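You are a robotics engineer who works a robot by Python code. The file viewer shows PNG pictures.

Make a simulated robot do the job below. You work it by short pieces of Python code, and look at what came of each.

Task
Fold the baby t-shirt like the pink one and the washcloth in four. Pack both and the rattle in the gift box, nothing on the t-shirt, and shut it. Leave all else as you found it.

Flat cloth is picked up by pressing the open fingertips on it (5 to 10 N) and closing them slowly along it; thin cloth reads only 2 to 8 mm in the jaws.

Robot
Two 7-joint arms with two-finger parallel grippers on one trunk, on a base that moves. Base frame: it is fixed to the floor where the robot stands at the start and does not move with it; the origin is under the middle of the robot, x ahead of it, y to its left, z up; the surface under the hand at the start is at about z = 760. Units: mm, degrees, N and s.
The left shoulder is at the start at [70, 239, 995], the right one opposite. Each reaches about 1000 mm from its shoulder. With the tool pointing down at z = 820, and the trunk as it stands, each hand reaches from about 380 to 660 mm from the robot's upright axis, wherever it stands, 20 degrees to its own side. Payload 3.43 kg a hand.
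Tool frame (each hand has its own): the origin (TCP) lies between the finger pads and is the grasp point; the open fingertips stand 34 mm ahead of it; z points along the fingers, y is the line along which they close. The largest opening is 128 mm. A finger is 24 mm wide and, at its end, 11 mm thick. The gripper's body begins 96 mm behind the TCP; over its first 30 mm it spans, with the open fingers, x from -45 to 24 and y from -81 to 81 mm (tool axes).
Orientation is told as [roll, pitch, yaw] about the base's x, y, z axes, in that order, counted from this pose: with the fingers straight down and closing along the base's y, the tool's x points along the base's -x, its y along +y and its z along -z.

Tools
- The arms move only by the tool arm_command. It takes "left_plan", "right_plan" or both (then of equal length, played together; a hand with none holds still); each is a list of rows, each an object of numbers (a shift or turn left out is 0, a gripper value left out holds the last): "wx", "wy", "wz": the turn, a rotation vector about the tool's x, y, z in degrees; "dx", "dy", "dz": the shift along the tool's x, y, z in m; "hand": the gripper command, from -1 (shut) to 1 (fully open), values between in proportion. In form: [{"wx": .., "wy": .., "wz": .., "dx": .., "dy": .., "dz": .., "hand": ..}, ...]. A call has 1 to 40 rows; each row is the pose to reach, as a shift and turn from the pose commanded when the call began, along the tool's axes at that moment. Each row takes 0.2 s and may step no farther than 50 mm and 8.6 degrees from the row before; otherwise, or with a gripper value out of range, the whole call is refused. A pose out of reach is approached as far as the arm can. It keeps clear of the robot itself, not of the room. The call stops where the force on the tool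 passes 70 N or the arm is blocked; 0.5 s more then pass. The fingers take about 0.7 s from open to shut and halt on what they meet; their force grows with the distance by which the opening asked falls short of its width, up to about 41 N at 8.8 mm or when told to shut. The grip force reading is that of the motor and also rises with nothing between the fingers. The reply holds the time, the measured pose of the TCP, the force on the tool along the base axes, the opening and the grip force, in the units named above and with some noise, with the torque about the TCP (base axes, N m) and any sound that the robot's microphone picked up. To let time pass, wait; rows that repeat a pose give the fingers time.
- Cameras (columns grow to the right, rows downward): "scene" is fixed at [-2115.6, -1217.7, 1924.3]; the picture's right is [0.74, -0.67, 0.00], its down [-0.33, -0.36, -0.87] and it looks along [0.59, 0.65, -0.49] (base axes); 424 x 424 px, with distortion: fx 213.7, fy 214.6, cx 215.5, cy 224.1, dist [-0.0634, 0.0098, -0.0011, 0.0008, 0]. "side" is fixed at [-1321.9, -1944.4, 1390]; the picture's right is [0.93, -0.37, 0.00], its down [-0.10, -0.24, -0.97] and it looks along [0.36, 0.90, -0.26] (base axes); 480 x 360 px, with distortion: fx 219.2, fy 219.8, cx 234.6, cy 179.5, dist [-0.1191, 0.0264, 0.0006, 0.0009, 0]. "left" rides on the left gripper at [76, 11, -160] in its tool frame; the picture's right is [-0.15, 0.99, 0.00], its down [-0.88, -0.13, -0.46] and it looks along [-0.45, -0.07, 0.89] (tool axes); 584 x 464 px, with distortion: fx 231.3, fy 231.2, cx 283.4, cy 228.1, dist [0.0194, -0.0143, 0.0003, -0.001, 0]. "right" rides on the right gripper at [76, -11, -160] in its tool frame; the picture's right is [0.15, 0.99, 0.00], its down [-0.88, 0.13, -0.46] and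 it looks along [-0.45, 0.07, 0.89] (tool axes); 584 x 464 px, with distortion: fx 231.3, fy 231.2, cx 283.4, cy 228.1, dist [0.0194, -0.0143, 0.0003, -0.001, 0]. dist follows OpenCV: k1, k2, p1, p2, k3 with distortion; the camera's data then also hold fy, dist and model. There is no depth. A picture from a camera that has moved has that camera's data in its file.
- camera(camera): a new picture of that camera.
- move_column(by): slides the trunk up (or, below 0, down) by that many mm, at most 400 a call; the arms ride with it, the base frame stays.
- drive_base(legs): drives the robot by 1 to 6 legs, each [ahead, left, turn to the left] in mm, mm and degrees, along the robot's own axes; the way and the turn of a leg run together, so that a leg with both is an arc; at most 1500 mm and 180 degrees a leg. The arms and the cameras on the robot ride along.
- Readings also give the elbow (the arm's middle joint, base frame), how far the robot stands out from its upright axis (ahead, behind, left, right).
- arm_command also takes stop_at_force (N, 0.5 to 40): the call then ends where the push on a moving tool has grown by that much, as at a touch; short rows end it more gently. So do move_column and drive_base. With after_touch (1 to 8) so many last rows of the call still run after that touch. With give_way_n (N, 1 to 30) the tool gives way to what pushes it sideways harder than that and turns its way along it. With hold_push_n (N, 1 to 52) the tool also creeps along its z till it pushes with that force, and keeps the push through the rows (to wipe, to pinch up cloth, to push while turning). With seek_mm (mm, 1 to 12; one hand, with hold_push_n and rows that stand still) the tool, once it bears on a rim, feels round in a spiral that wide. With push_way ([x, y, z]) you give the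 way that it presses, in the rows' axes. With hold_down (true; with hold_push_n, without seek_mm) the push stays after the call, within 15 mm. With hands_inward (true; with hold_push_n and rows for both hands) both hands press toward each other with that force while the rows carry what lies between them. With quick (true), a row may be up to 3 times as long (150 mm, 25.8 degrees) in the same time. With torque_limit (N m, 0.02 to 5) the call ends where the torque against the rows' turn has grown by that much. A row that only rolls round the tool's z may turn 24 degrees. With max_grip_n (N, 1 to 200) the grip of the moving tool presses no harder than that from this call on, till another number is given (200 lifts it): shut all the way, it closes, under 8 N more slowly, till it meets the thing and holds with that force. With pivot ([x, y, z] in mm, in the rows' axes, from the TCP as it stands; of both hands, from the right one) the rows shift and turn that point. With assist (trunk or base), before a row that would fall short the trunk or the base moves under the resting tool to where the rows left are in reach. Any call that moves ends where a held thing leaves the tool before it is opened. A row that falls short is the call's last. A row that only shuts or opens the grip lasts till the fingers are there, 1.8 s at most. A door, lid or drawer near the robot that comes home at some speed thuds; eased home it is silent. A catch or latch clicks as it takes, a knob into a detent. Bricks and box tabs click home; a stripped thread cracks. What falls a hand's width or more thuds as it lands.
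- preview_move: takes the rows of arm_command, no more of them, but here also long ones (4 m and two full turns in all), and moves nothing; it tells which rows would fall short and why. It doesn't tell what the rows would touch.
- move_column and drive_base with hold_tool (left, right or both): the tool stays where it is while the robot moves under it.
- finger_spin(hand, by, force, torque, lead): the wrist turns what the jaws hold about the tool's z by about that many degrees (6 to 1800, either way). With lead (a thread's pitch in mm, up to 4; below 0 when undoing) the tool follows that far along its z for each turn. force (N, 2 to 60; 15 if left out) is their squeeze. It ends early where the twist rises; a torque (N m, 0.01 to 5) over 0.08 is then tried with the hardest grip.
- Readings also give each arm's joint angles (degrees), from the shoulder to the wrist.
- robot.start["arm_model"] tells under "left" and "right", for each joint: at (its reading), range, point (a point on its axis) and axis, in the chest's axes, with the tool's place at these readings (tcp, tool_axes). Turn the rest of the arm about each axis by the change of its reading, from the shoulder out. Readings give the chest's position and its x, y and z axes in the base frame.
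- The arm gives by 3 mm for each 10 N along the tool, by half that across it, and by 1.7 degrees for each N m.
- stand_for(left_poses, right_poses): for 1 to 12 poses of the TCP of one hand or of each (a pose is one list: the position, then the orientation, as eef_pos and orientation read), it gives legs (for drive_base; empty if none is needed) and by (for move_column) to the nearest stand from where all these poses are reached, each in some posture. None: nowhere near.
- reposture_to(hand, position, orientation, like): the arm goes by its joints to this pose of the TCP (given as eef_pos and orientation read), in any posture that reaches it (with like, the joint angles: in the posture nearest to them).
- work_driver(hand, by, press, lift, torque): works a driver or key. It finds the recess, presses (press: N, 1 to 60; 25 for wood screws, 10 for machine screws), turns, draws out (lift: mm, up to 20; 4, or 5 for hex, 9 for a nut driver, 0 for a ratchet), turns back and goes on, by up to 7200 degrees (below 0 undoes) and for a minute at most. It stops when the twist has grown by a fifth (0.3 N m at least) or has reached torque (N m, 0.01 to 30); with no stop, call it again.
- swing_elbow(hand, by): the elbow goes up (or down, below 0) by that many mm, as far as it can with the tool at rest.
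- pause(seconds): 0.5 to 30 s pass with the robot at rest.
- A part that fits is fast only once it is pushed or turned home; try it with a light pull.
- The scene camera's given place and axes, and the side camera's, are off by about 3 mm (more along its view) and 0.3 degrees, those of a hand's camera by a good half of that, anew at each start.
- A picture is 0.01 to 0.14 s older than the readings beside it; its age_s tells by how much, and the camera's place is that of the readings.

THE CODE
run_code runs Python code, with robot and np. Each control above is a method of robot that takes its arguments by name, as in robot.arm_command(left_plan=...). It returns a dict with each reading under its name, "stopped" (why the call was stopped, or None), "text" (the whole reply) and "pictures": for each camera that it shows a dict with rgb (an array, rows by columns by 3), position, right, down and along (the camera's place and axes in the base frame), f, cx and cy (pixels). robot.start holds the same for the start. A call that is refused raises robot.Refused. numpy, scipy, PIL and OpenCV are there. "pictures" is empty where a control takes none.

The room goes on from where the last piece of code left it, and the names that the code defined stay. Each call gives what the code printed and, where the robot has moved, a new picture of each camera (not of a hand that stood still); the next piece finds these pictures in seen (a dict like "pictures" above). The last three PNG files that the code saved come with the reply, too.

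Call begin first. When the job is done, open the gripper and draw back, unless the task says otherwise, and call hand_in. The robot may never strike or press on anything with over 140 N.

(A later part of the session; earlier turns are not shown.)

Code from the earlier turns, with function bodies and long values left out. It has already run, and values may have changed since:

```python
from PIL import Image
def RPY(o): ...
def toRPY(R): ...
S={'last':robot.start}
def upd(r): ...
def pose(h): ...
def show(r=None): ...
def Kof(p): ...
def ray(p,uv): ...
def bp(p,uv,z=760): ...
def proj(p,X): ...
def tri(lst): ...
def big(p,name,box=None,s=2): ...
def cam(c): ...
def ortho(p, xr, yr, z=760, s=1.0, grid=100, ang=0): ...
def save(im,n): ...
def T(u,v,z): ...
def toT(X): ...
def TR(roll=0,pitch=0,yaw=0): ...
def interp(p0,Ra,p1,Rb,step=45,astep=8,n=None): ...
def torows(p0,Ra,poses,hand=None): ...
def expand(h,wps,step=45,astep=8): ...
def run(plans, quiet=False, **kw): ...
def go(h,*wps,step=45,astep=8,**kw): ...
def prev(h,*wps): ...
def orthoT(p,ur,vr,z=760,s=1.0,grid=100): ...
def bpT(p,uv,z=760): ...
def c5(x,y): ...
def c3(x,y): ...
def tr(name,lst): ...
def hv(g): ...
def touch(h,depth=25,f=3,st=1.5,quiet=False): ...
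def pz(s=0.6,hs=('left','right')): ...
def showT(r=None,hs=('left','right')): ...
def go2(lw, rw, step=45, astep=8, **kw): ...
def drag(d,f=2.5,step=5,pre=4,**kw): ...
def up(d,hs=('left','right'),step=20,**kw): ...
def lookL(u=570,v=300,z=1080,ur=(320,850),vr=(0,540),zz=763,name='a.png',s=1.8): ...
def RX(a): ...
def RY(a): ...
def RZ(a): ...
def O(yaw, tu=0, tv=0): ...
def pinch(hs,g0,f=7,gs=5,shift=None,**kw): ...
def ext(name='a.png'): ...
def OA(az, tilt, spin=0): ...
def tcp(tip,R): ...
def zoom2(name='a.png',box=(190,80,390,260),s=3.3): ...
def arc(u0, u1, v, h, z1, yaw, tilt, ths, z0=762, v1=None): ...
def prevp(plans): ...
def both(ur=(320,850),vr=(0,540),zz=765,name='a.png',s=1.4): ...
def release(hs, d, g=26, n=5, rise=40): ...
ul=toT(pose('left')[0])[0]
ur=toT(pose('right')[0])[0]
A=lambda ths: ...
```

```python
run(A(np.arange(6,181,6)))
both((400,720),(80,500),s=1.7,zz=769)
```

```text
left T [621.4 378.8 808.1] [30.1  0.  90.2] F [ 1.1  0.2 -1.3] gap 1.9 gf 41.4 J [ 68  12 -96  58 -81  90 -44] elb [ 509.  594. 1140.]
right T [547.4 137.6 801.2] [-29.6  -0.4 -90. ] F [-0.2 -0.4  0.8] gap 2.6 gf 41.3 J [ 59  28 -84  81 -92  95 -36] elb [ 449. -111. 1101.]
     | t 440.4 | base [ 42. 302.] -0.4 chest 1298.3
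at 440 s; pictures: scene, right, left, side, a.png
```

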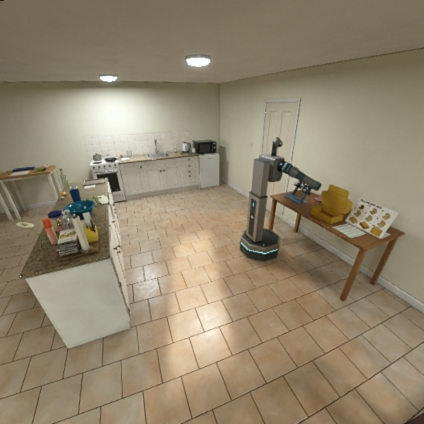

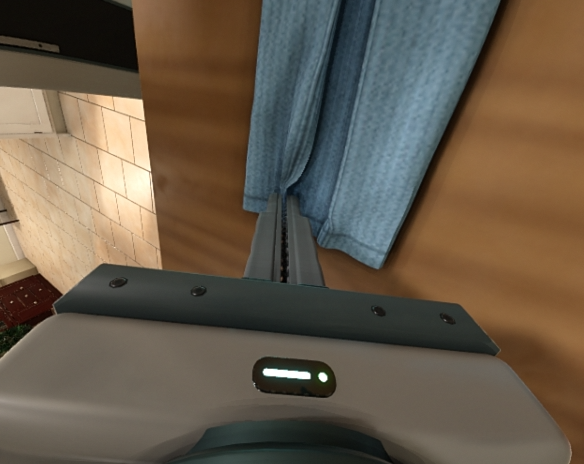

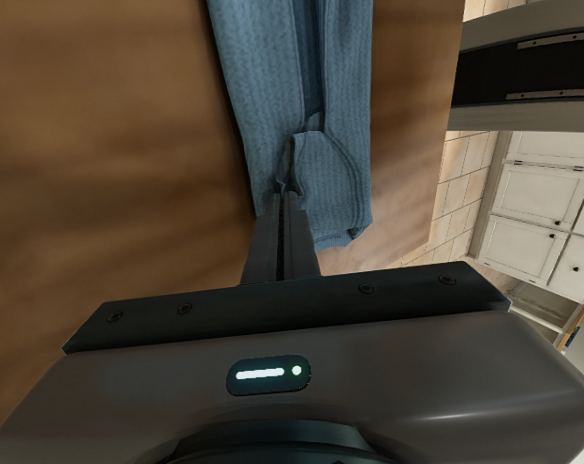

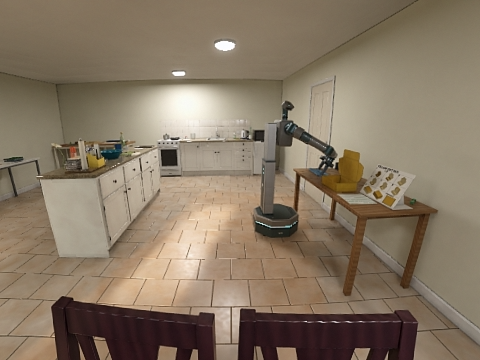

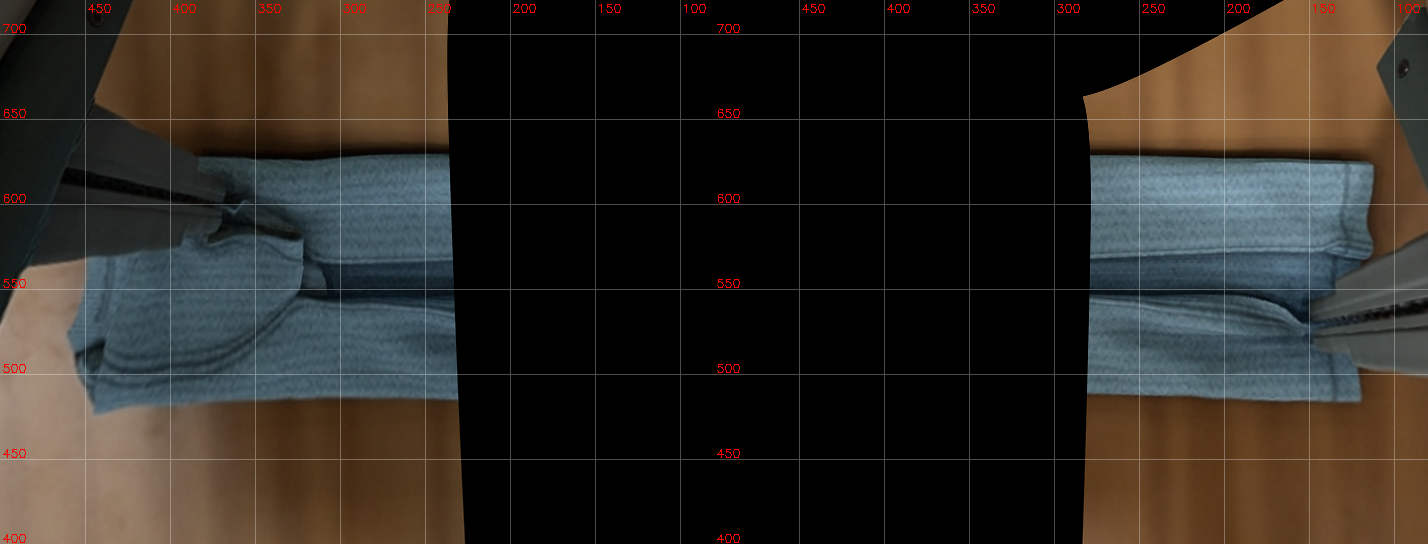

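```python
go2([(pose('left')[0]+T(4,-4,0),)],[(pose('right')[0]+T(0,0,1),)],quiet=True)
release(['left','right'],T(18,0,0))
go2([(T(600,400,950),O(90))],[(T(520,80,980),O(-90))],quiet=True)
pL=lookL(v=340,z=1000,zz=770,ur=(420,700),vr=(60,520),s=2.6)
```

```text
left T [647.5 375.1 855.2] [30.1  0.  90.1] F [-0.5  1.4  0.7] gap 26.1 gf 0.0 J [ 72  11 -95  55 -79  94 -45] elb [ 516.  588. 1164.]
right T [567.9 137.3 848.5] [-30.   -0.1 -90. ] F [-0.1 -0.9  0.1] gap 26.5 gf 0.1 J [ 63  28 -83  81 -89  99 -36] elb [ 460. -107. 1122.]
     | t 443.6 | base [ 42. 302.] -0.4 chest 1298.3
at 446 s; pictures: scene, right, left, side, a.png
```

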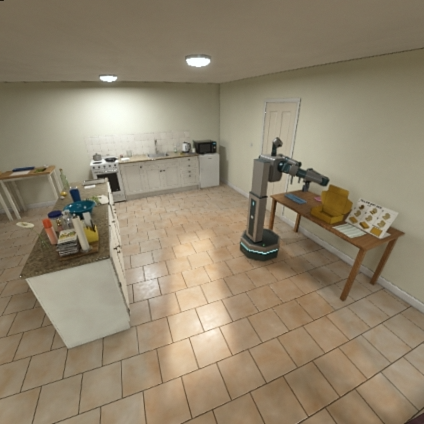

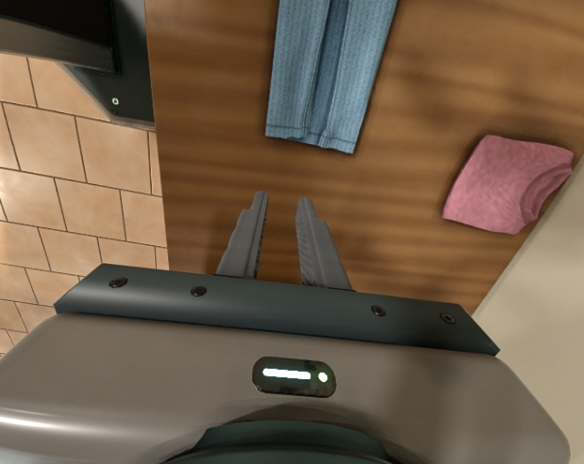

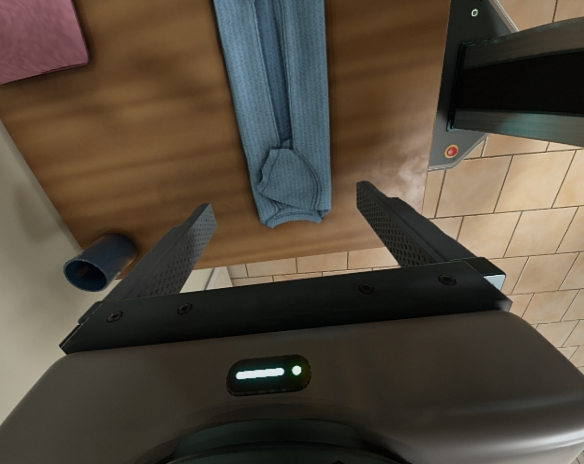

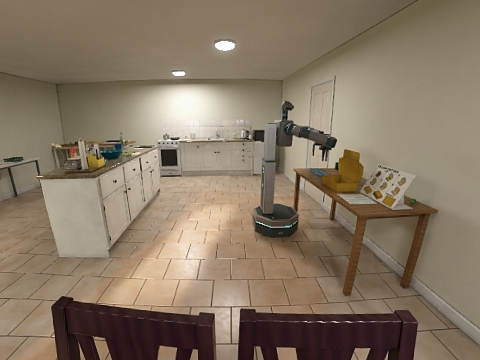

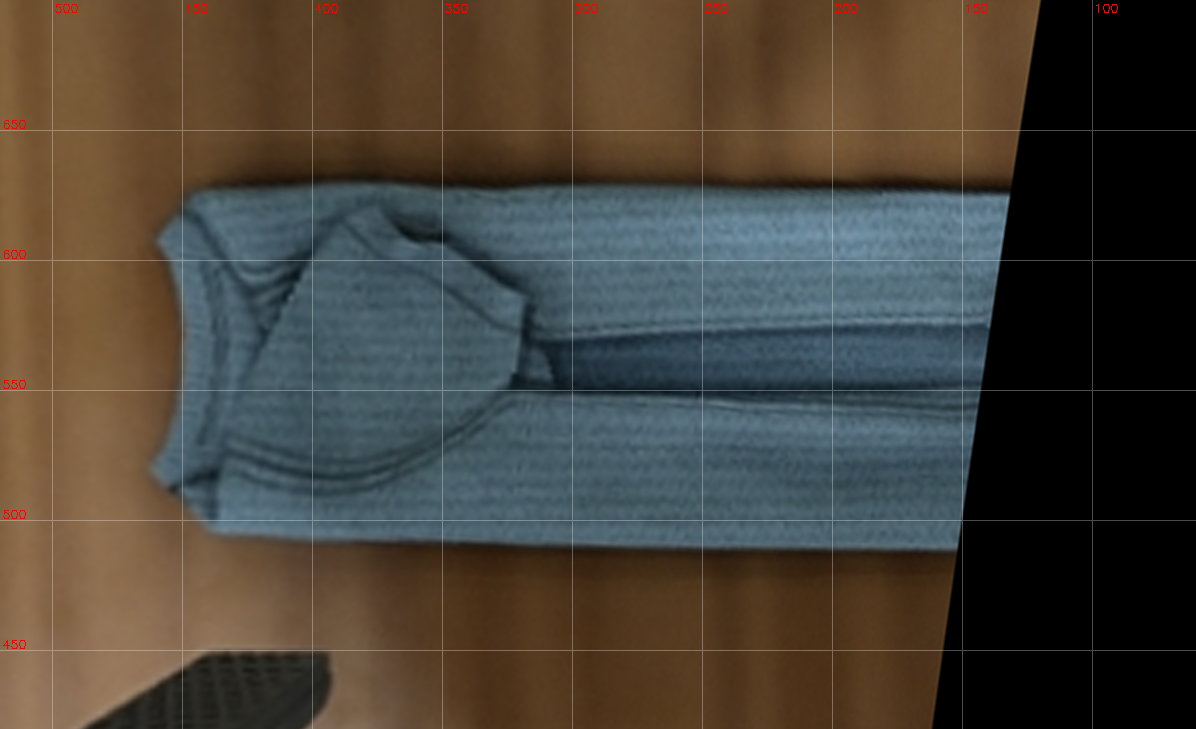

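```python
go('right',(T(555,100,900),O(-90),1),quiet=True)
p=cam('right'); save(orthoT(p,(450,660),(80,260),z=767,s=4,grid=25),'a.png')
go2([(T(660,300,950),O(180,-7),hv(32))],[(T(480,130,950),O(0,7),hv(32))],quiet=True)
pl={'left':expand('left',[(T(615,125,900),O(180,-7)),(T(615,125,815),O(180,-7))],100)}
pl['right']=interp(*pose('right'),T(500,125,815),O(0,7),n=len(pl['left']))
prevp(pl)
```

```text
every row is in reach
at 451 s; pictures: scene, right, left, side, a.png
```

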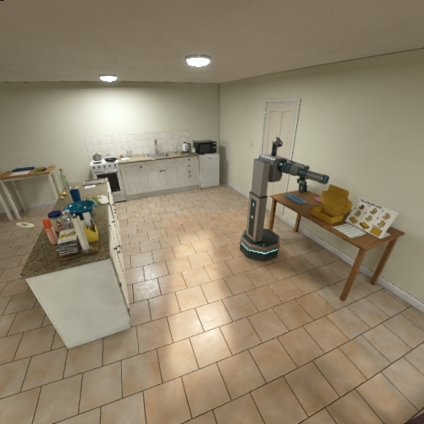

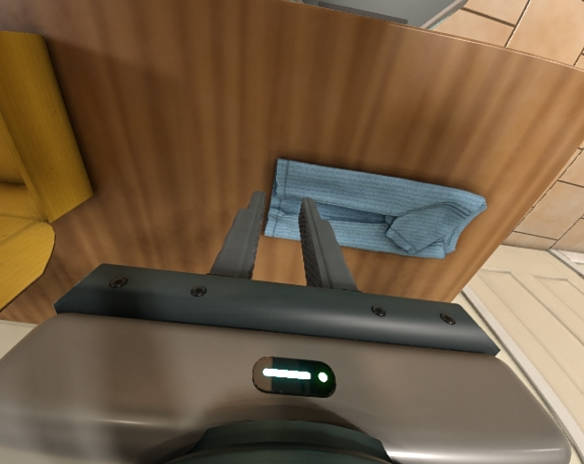

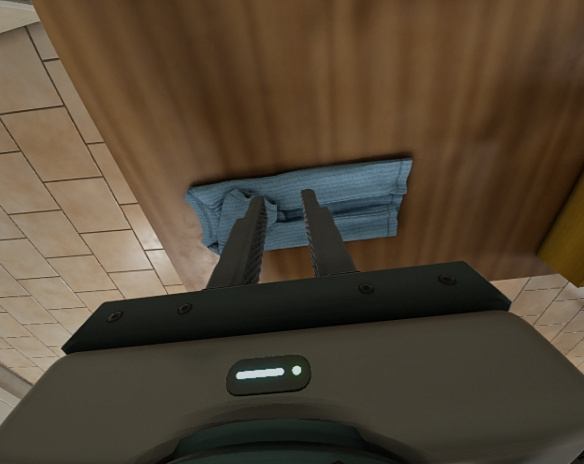

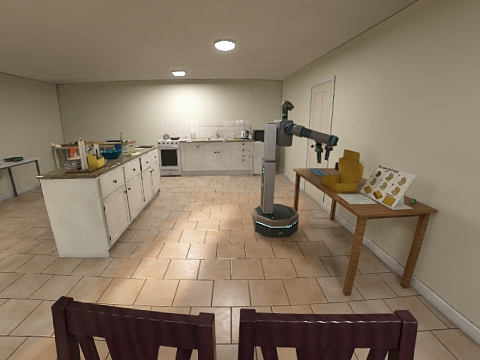

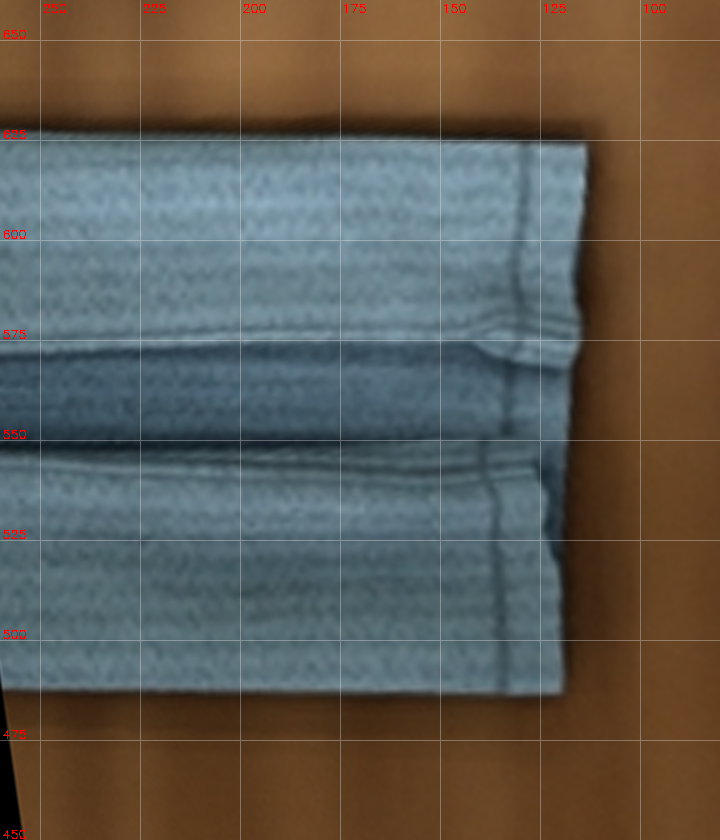

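```python
RL=O(180,-6,5);RR=O(0,6,5)
go('right',(tcp(T(501,128,830),RR),RR,hv(36)),quiet=True)
go('left',(T(640,180,900),RL,hv(36)),(tcp(T(610,123,830),RL),RL),quiet=True)
go2([(tcp(T(610,123,785),RL),)],[(tcp(T(501,128,785),RR),)],step=20)
touch('left',28); touch('right',28)
zoom2()
```

```text
left T [613.9 119.5 819.3] [ -4.9  -5.8 180. ] F [ 0.2 -0.6  0.9] gap 36.3 gf 0.1 J [  69  -16  -99   49 -100   81   68] elb [ 485.  391. 1151.]
right T [497.5 126.8 821.1] [ 4.4 -5.9  0.2] F [ 0.3  0.4 -0.3] gap 35.4 gf 0.1 J [  62   44  -98  122 -128   74  -96] elb [ 399. -211. 1137.]
     | t 454.3 | base [ 42. 302.] -0.4 chest 1299.5 
left T [614.5 118.3 798.7] [ -4.9  -5.8 180. ] F [0.4 0.3 1.4] gap 36.4 gf 0.1 J [  67  -17 -100   45 -100   80   66] elb [ 479.  382. 1142.]
    stopped in row 18 (left hand): the force on the tool changed by as much as was asked; the commanded pose now l | t 458.3 | base [ 42. 302.] -0.4 chest 1299.4 
right T [498.  125.8 796.3] [ 4.4 -5.9  0.2] F [-0.5  0.4 -0.8] gap 35.4 gf 0.3 J [  60   43  -98  119 -130   72  -97] elb [ 396. -209. 1128.]
    stopped in row 19 (right hand): the force on the tool changed by as much as was asked; the commanded pose now  | t 462.6 | base [ 42. 302.] -0.4 chest 1299.4
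at 463 s; pictures: scene, right, left, side, a.png
```

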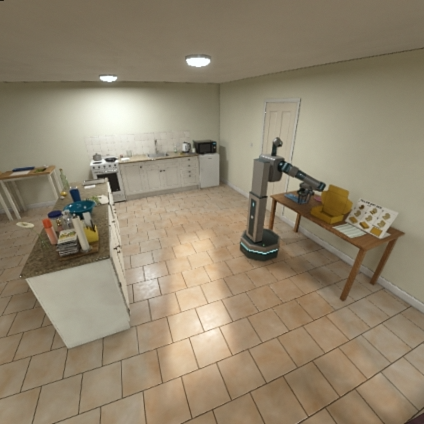

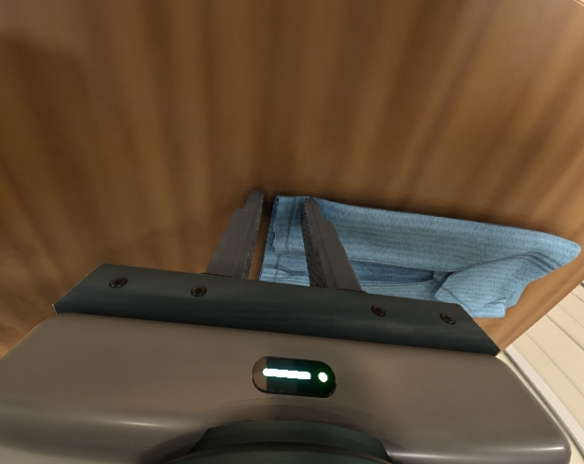

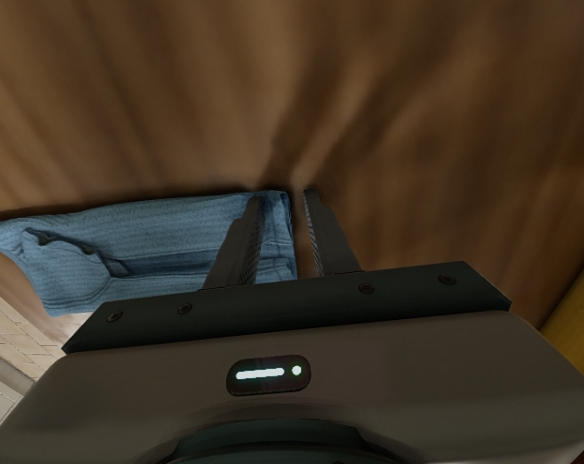

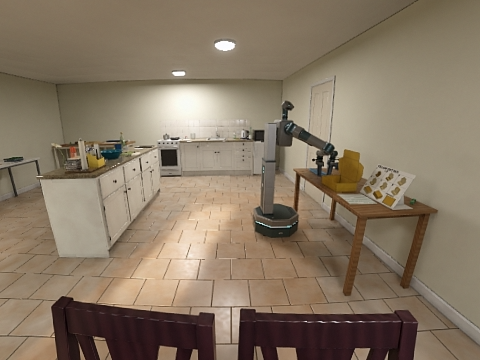

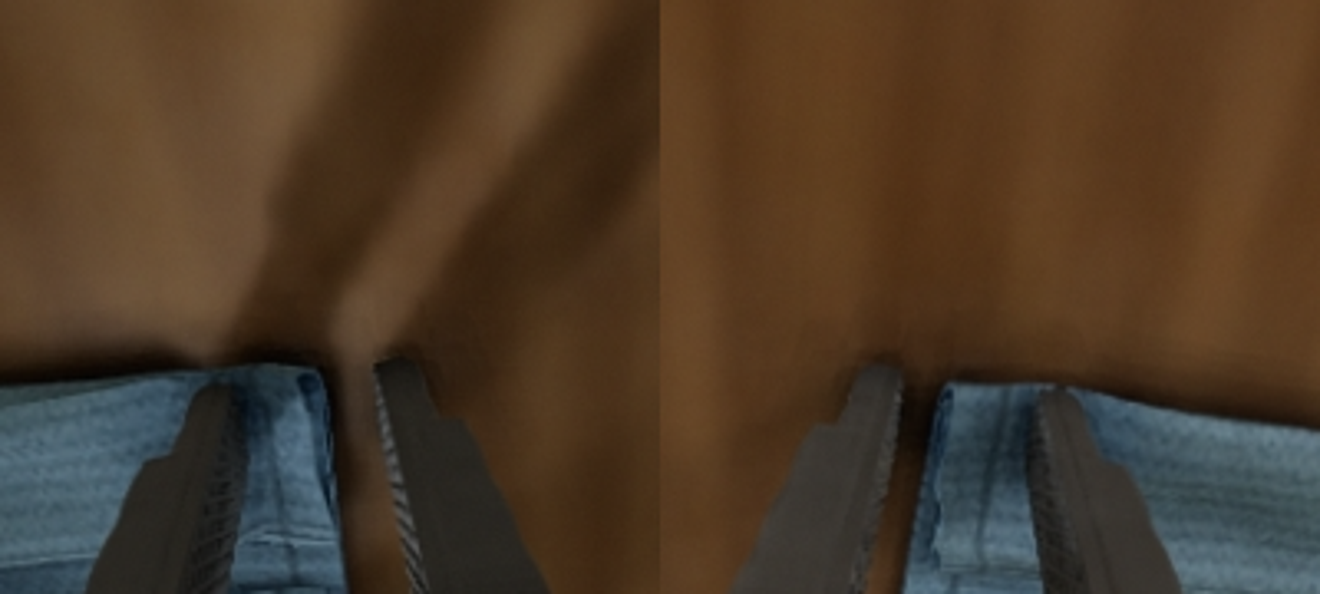

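```python
def pinchT(spec,g0,f=7,gs=5):
    # spec: hand -> (shift of the tip, final orientation)
    n=int(g0/gs);pl={}
    for h,(sh,R1) in spec.items():
        p,R=pose(h);tip=p+34*R[:,2]
        seg=interp(tip,R,tip+sh,R1,n=n)
        rows=[(tcp(t,Q),Q,hv(g0*(1-(k+1)/n))) for k,(t,Q) in enumerate(seg)]
        pl[h]=[(p,R)]*6+rows+[(rows[-1][0],R1,-1)]*5
    return run(pl,hold_push_n=f)
pinchT({'left':(T(0,15,-0.5),O(180,-6,10)),'right':(T(0,15,-0.5),O(0,6,10))},36)
zoom2()
```

```text
left T [613.1 129.  796.3] [ -9.8  -6.  180. ] F [-0.5 -2.1  6.2] gap 4.4 gf 6.8 J [  67  -20 -102   41 -100   83   64] elb [ 473.  366. 1143.]
right T [495.8 136.4 797.6] [ 9.7 -6.2 -0.2] F [-1.2 -3.3  7.5] gap 6.4 gf 8.4 J [  58   44  -97  119 -130   66  -98] elb [ 386. -214. 1124.]
     | t 466.4 | base [ 42. 302.] -0.4 chest 1299.1
at 466 s; pictures: scene, right, left, side, a.png
```

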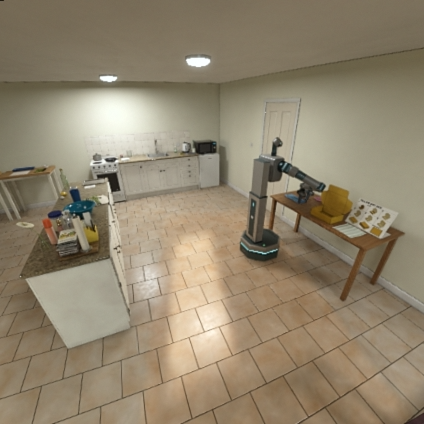

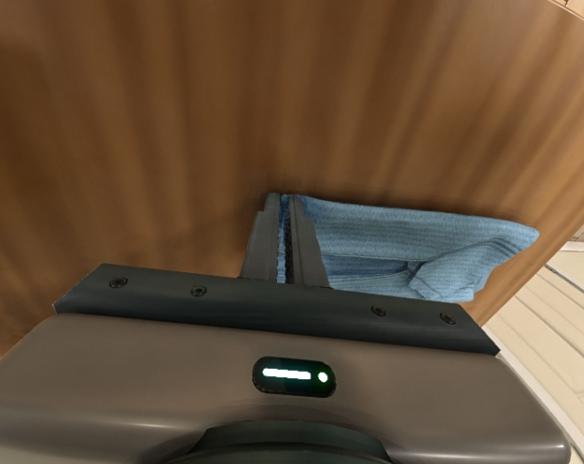

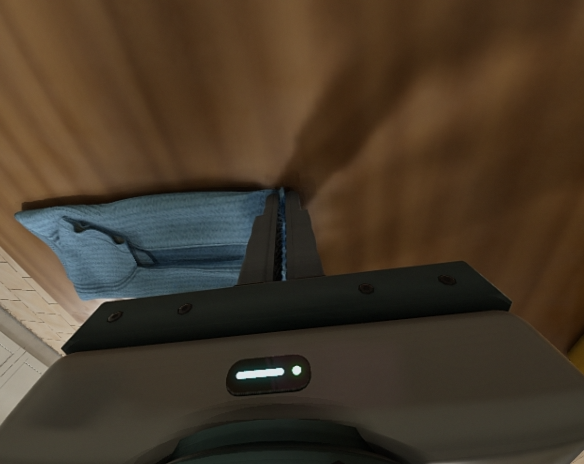

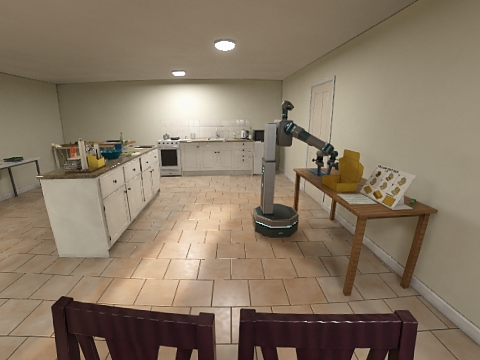

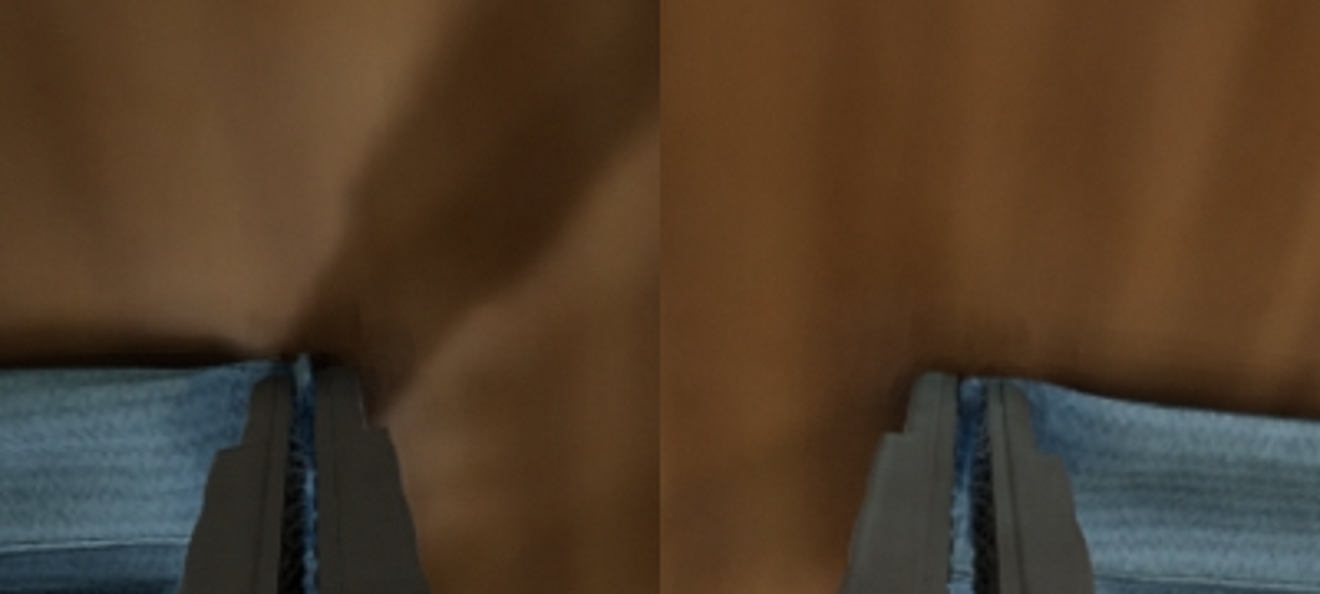

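```python
def arcv(u,v0,v1,h,z1,yaw,tu,t0,t1,ths,z0=764,u1=None):
    out=[];c=(v0+v1)/2;a=(v0-v1)/2;u1=u if u1 is None else u1
    for th in ths:
        t=np.radians(th);f=th/180
        R=O(yaw,tu,t0+(t1-t0)*f)
        out.append((tcp(T(u+(u1-u)*f,c+a*np.cos(t),z0+(z1-z0)*f+h*np.sin(t)),R),R,-1))
    return out
A=lambda ths:{'left':arcv(610,135,424,118,785,180,-6,10,-25,ths,u1=614),'right':arcv(499.5,142,422,115,785,0,6,10,-25,ths,u1=504)}
prevp(A(np.arange(6,181,6)))
p,R=pose('left');q,Q=pose('right')
run({'left':[(p,R,-1)]*3,'right':[(q,Q,-1)]*3})
run(A(np.arange(6,97,6)))
ext()
```

```text
every row is in reach
left T [613.1 129.  796.3] [ -9.8  -6.  180. ] F [-0.8 -1.2  7.8] gap 4.4 gf 7.2 J [  67  -20 -102   41 -100   83   64] elb [ 472.  363. 1143.]
right T [495.8 136.4 797.5] [ 9.7 -6.2 -0.2] F [-0.7 -2.3  8.6] gap 6.4 gf 8.1 J [  58   44  -97  119 -130   66  -98] elb [ 386. -214. 1124.]
     | t 467.1 | base [ 42. 302.] -0.4 chest 1299.1 
left T [615.6 301.7 925.6] [  8.3  -6.1 180. ] F [-0.2  1.1  0. ] gap 4.2 gf 6.2 J [ 76  19 -91  93 -96  79  74] elb [ 513.  649. 1194.]
right T [499.9 302.2 920.8] [-8.2 -5.9  0.4] F [1.3 0.1 1.4] gap 6.1 gf 7.0 J [  72   12  -94  114 -114   99  -78] elb [ 514.   -2. 1167.]
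     | t 471.0 | base [ 42. 302.] -0.4 chest 1299.9
at 471 s; pictures: scene, right, left, side, a.png
```

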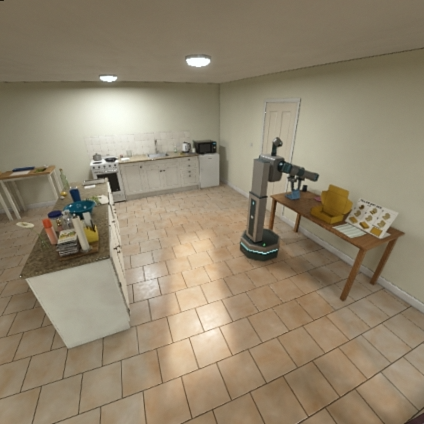

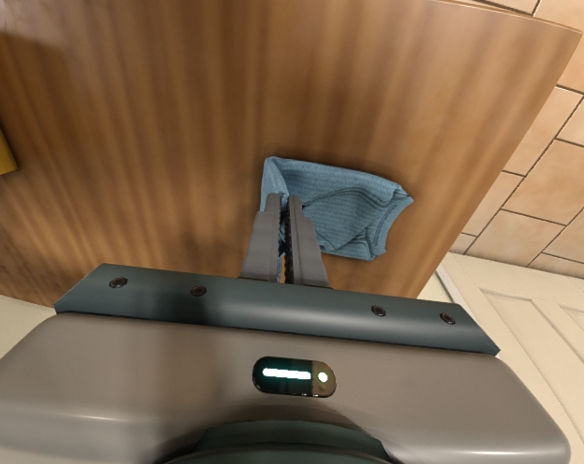

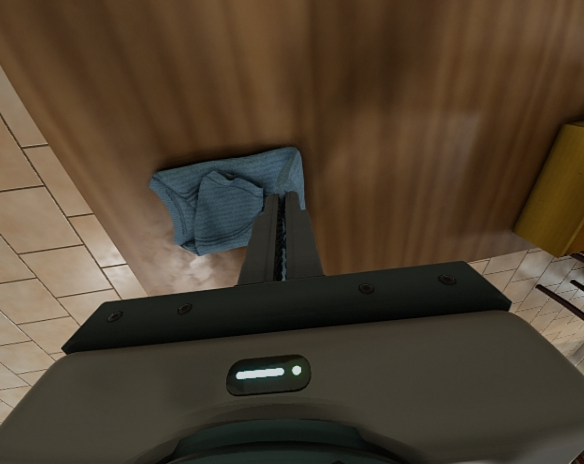

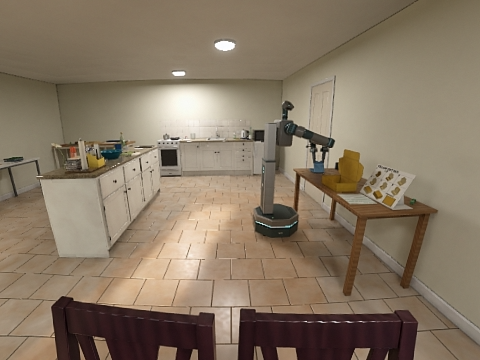

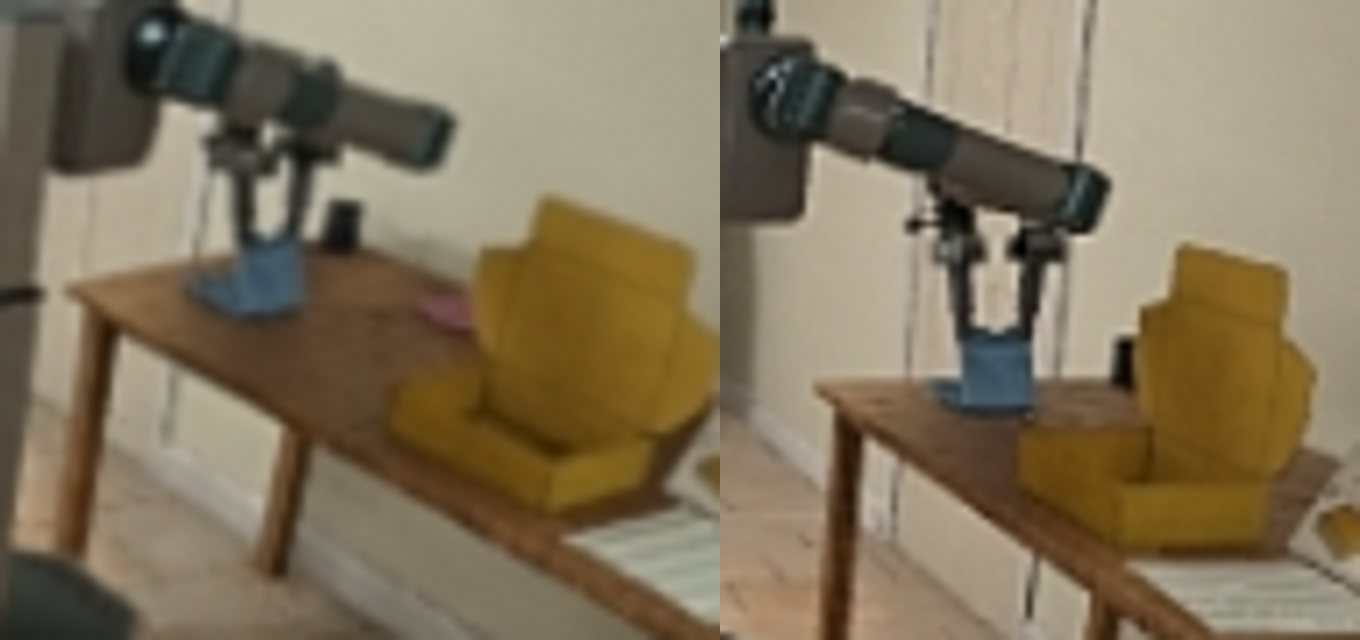

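```python
run(A(np.arange(102,181,6)))
both((440,680),(230,520),s=2.4,zz=775)
```

```text
left T [617.5 436.7 813.3] [  25.1   -5.6 -179.7] F [-0.2 -1.   0.2] gap 4.2 gf 6.3 J [ 60  39 -86  91 -92  60  48] elb [ 422.  780. 1126.]
right T [500.9 437.7 815.4] [-25.2  -5.7   0.1] F [ 0.2 -0.5  0.6] gap 6.0 gf 6.4 J [  69  -18 -110   73 -109   97  -82] elb [ 480.  216. 1146.]
     | t 475.4 | base [ 42. 302.] -0.4 chest 1299.9
at 475 s; pictures: scene, right, left, side, a.png
```

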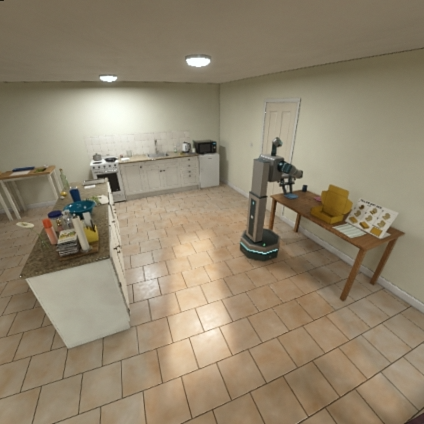

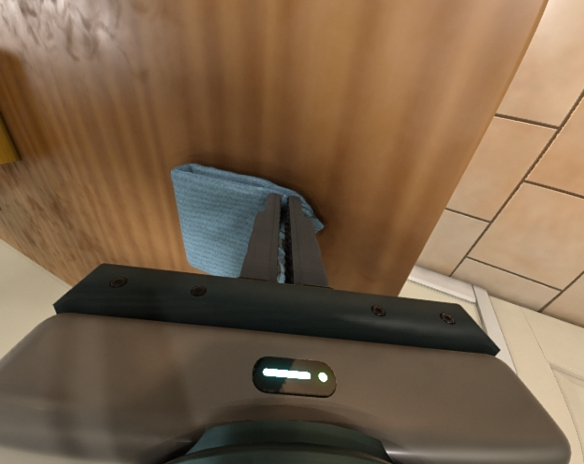

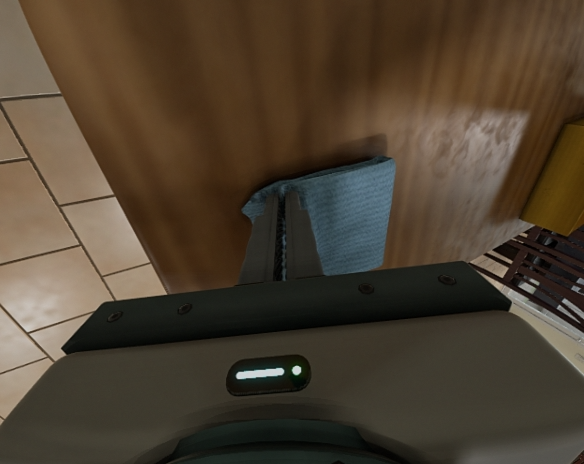

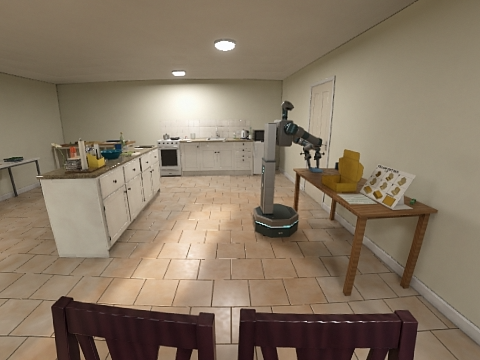

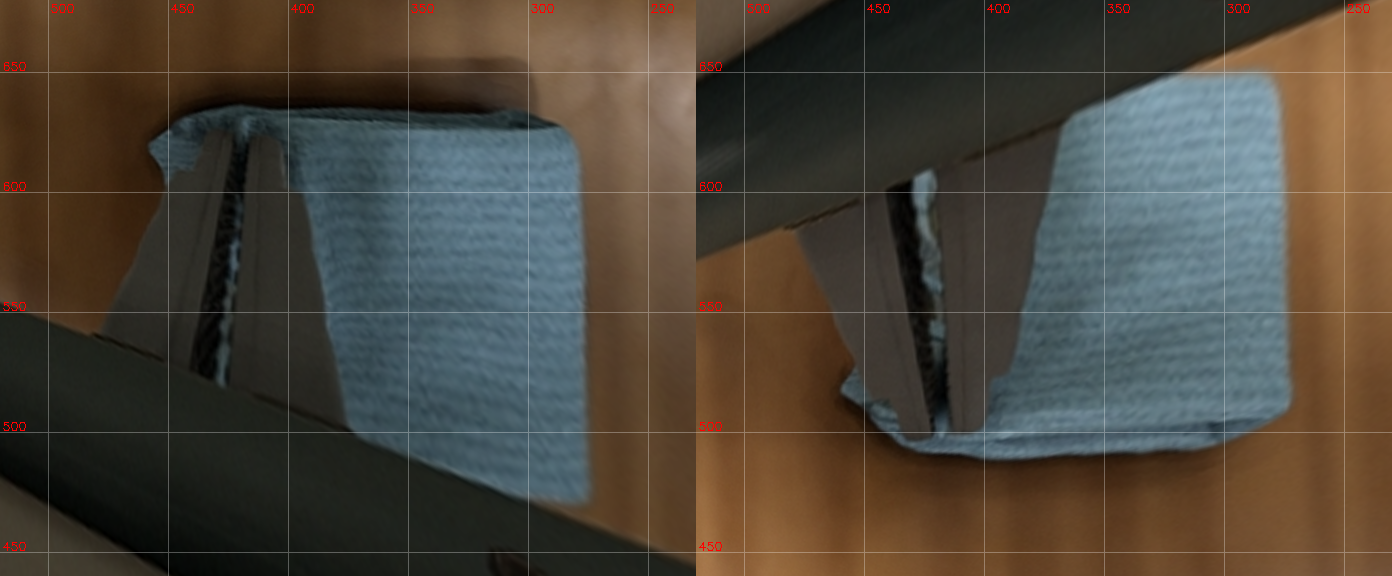

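```python
go2([(pose('left')[0]+T(0,5,0),)],[(pose('right')[0]+T(0,5,0),)],quiet=True)
release(['left','right'],T(0,14,0),g=22,n=4)
go2([(T(660,480,950),O(150))],[(T(480,400,950),O(0))],quiet=True)
go('right',(T(480,60,1000),O(-90)),quiet=True)
pL=lookL(u=560,v=410,z=950,zz=778,ur=(440,690),vr=(230,520),s=3.4)
```

```text
left T [618.2 458.1 858.1] [  25.2   -5.7 -179.8] F [0.1 0.1 0.4] gap 21.8 gf 0.1 J [ 64  42 -86  95 -89  62  48] elb [ 420.  800. 1152.]
right T [500.1 459.  859.9] [-24.8  -5.9  -0.1] F [-1.  -0.   0.3] gap 21.8 gf 0.0 J [  72  -19 -107   74 -106  100  -81] elb [ 483.  232. 1171.]
     | t 478.8 | base [ 42. 302.] -0.4 chest 1299.9
at 488 s; pictures: scene, right, left, side, a.png
```

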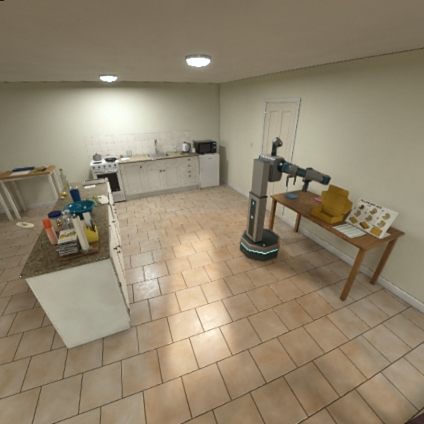

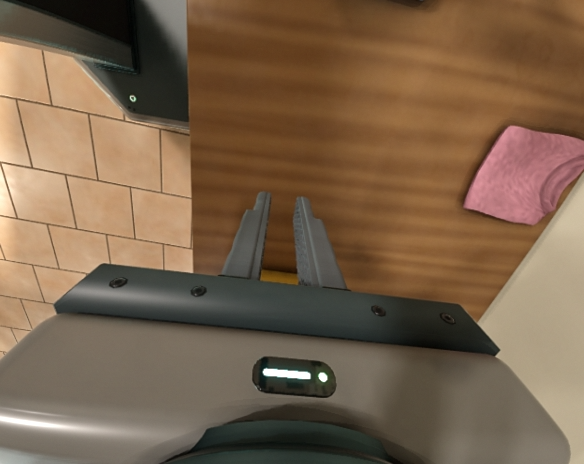

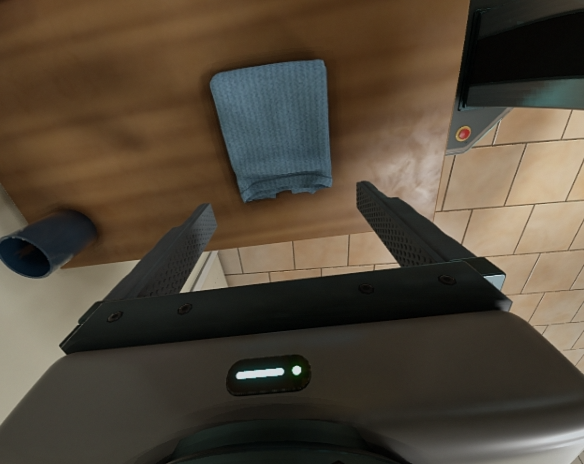

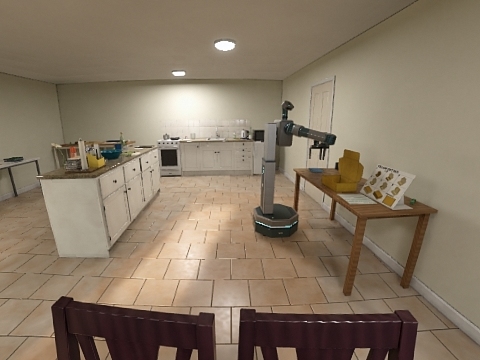

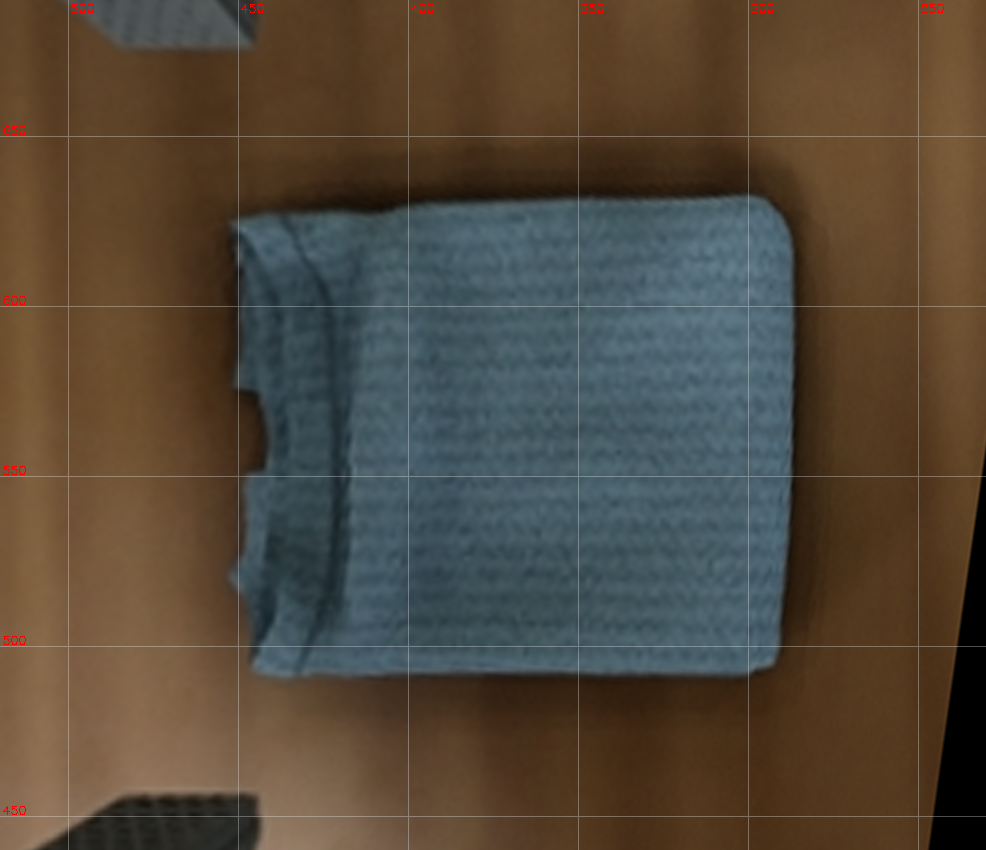

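```python
go('left',(T(590,480,950),O(180)),(T(570,450,850),O(262,0,-55)),quiet=True)
p=cam('left')
Image.fromarray(p['rgb'][60:260,130:450]).rotate(180).resize((1280,800),Image.LANCZOS).save('a.png')
go('left',(T(590,580,900),O(250,0,-40)),(T(600,600,1000),O(180)),quiet=True)
go('right',(T(500,200,950),O(-20),1),(T(520,330,850),OA(40,50)),quiet=False)
p=cam('right')
Image.fromarray(p['rgb'][40:260,130:480]).rotate(180).resize((1400,880),Image.LANCZOS).save('b.png')
```

```text
right T [515.7 295.6 874.8] [  6.  -37.3  21.1] F [-0.4 -0.2 -0.1] gap 128.2 gf 0.0 J [  67   26 -110  129 -164   76  -86] elb [ 472. -100. 1136.]
     | t 501.9 | base [ 42. 302.] -0.4 chest 1299.0 ['right hand out of reach, approached as far as the arm can: row 17 (row 17: joint 5 at its end (1 is at the shoulder); short by 10.0 mm and 4.0 degrees)']
at 502 s; pictures: scene, right, left, side, a.png, b.png
```

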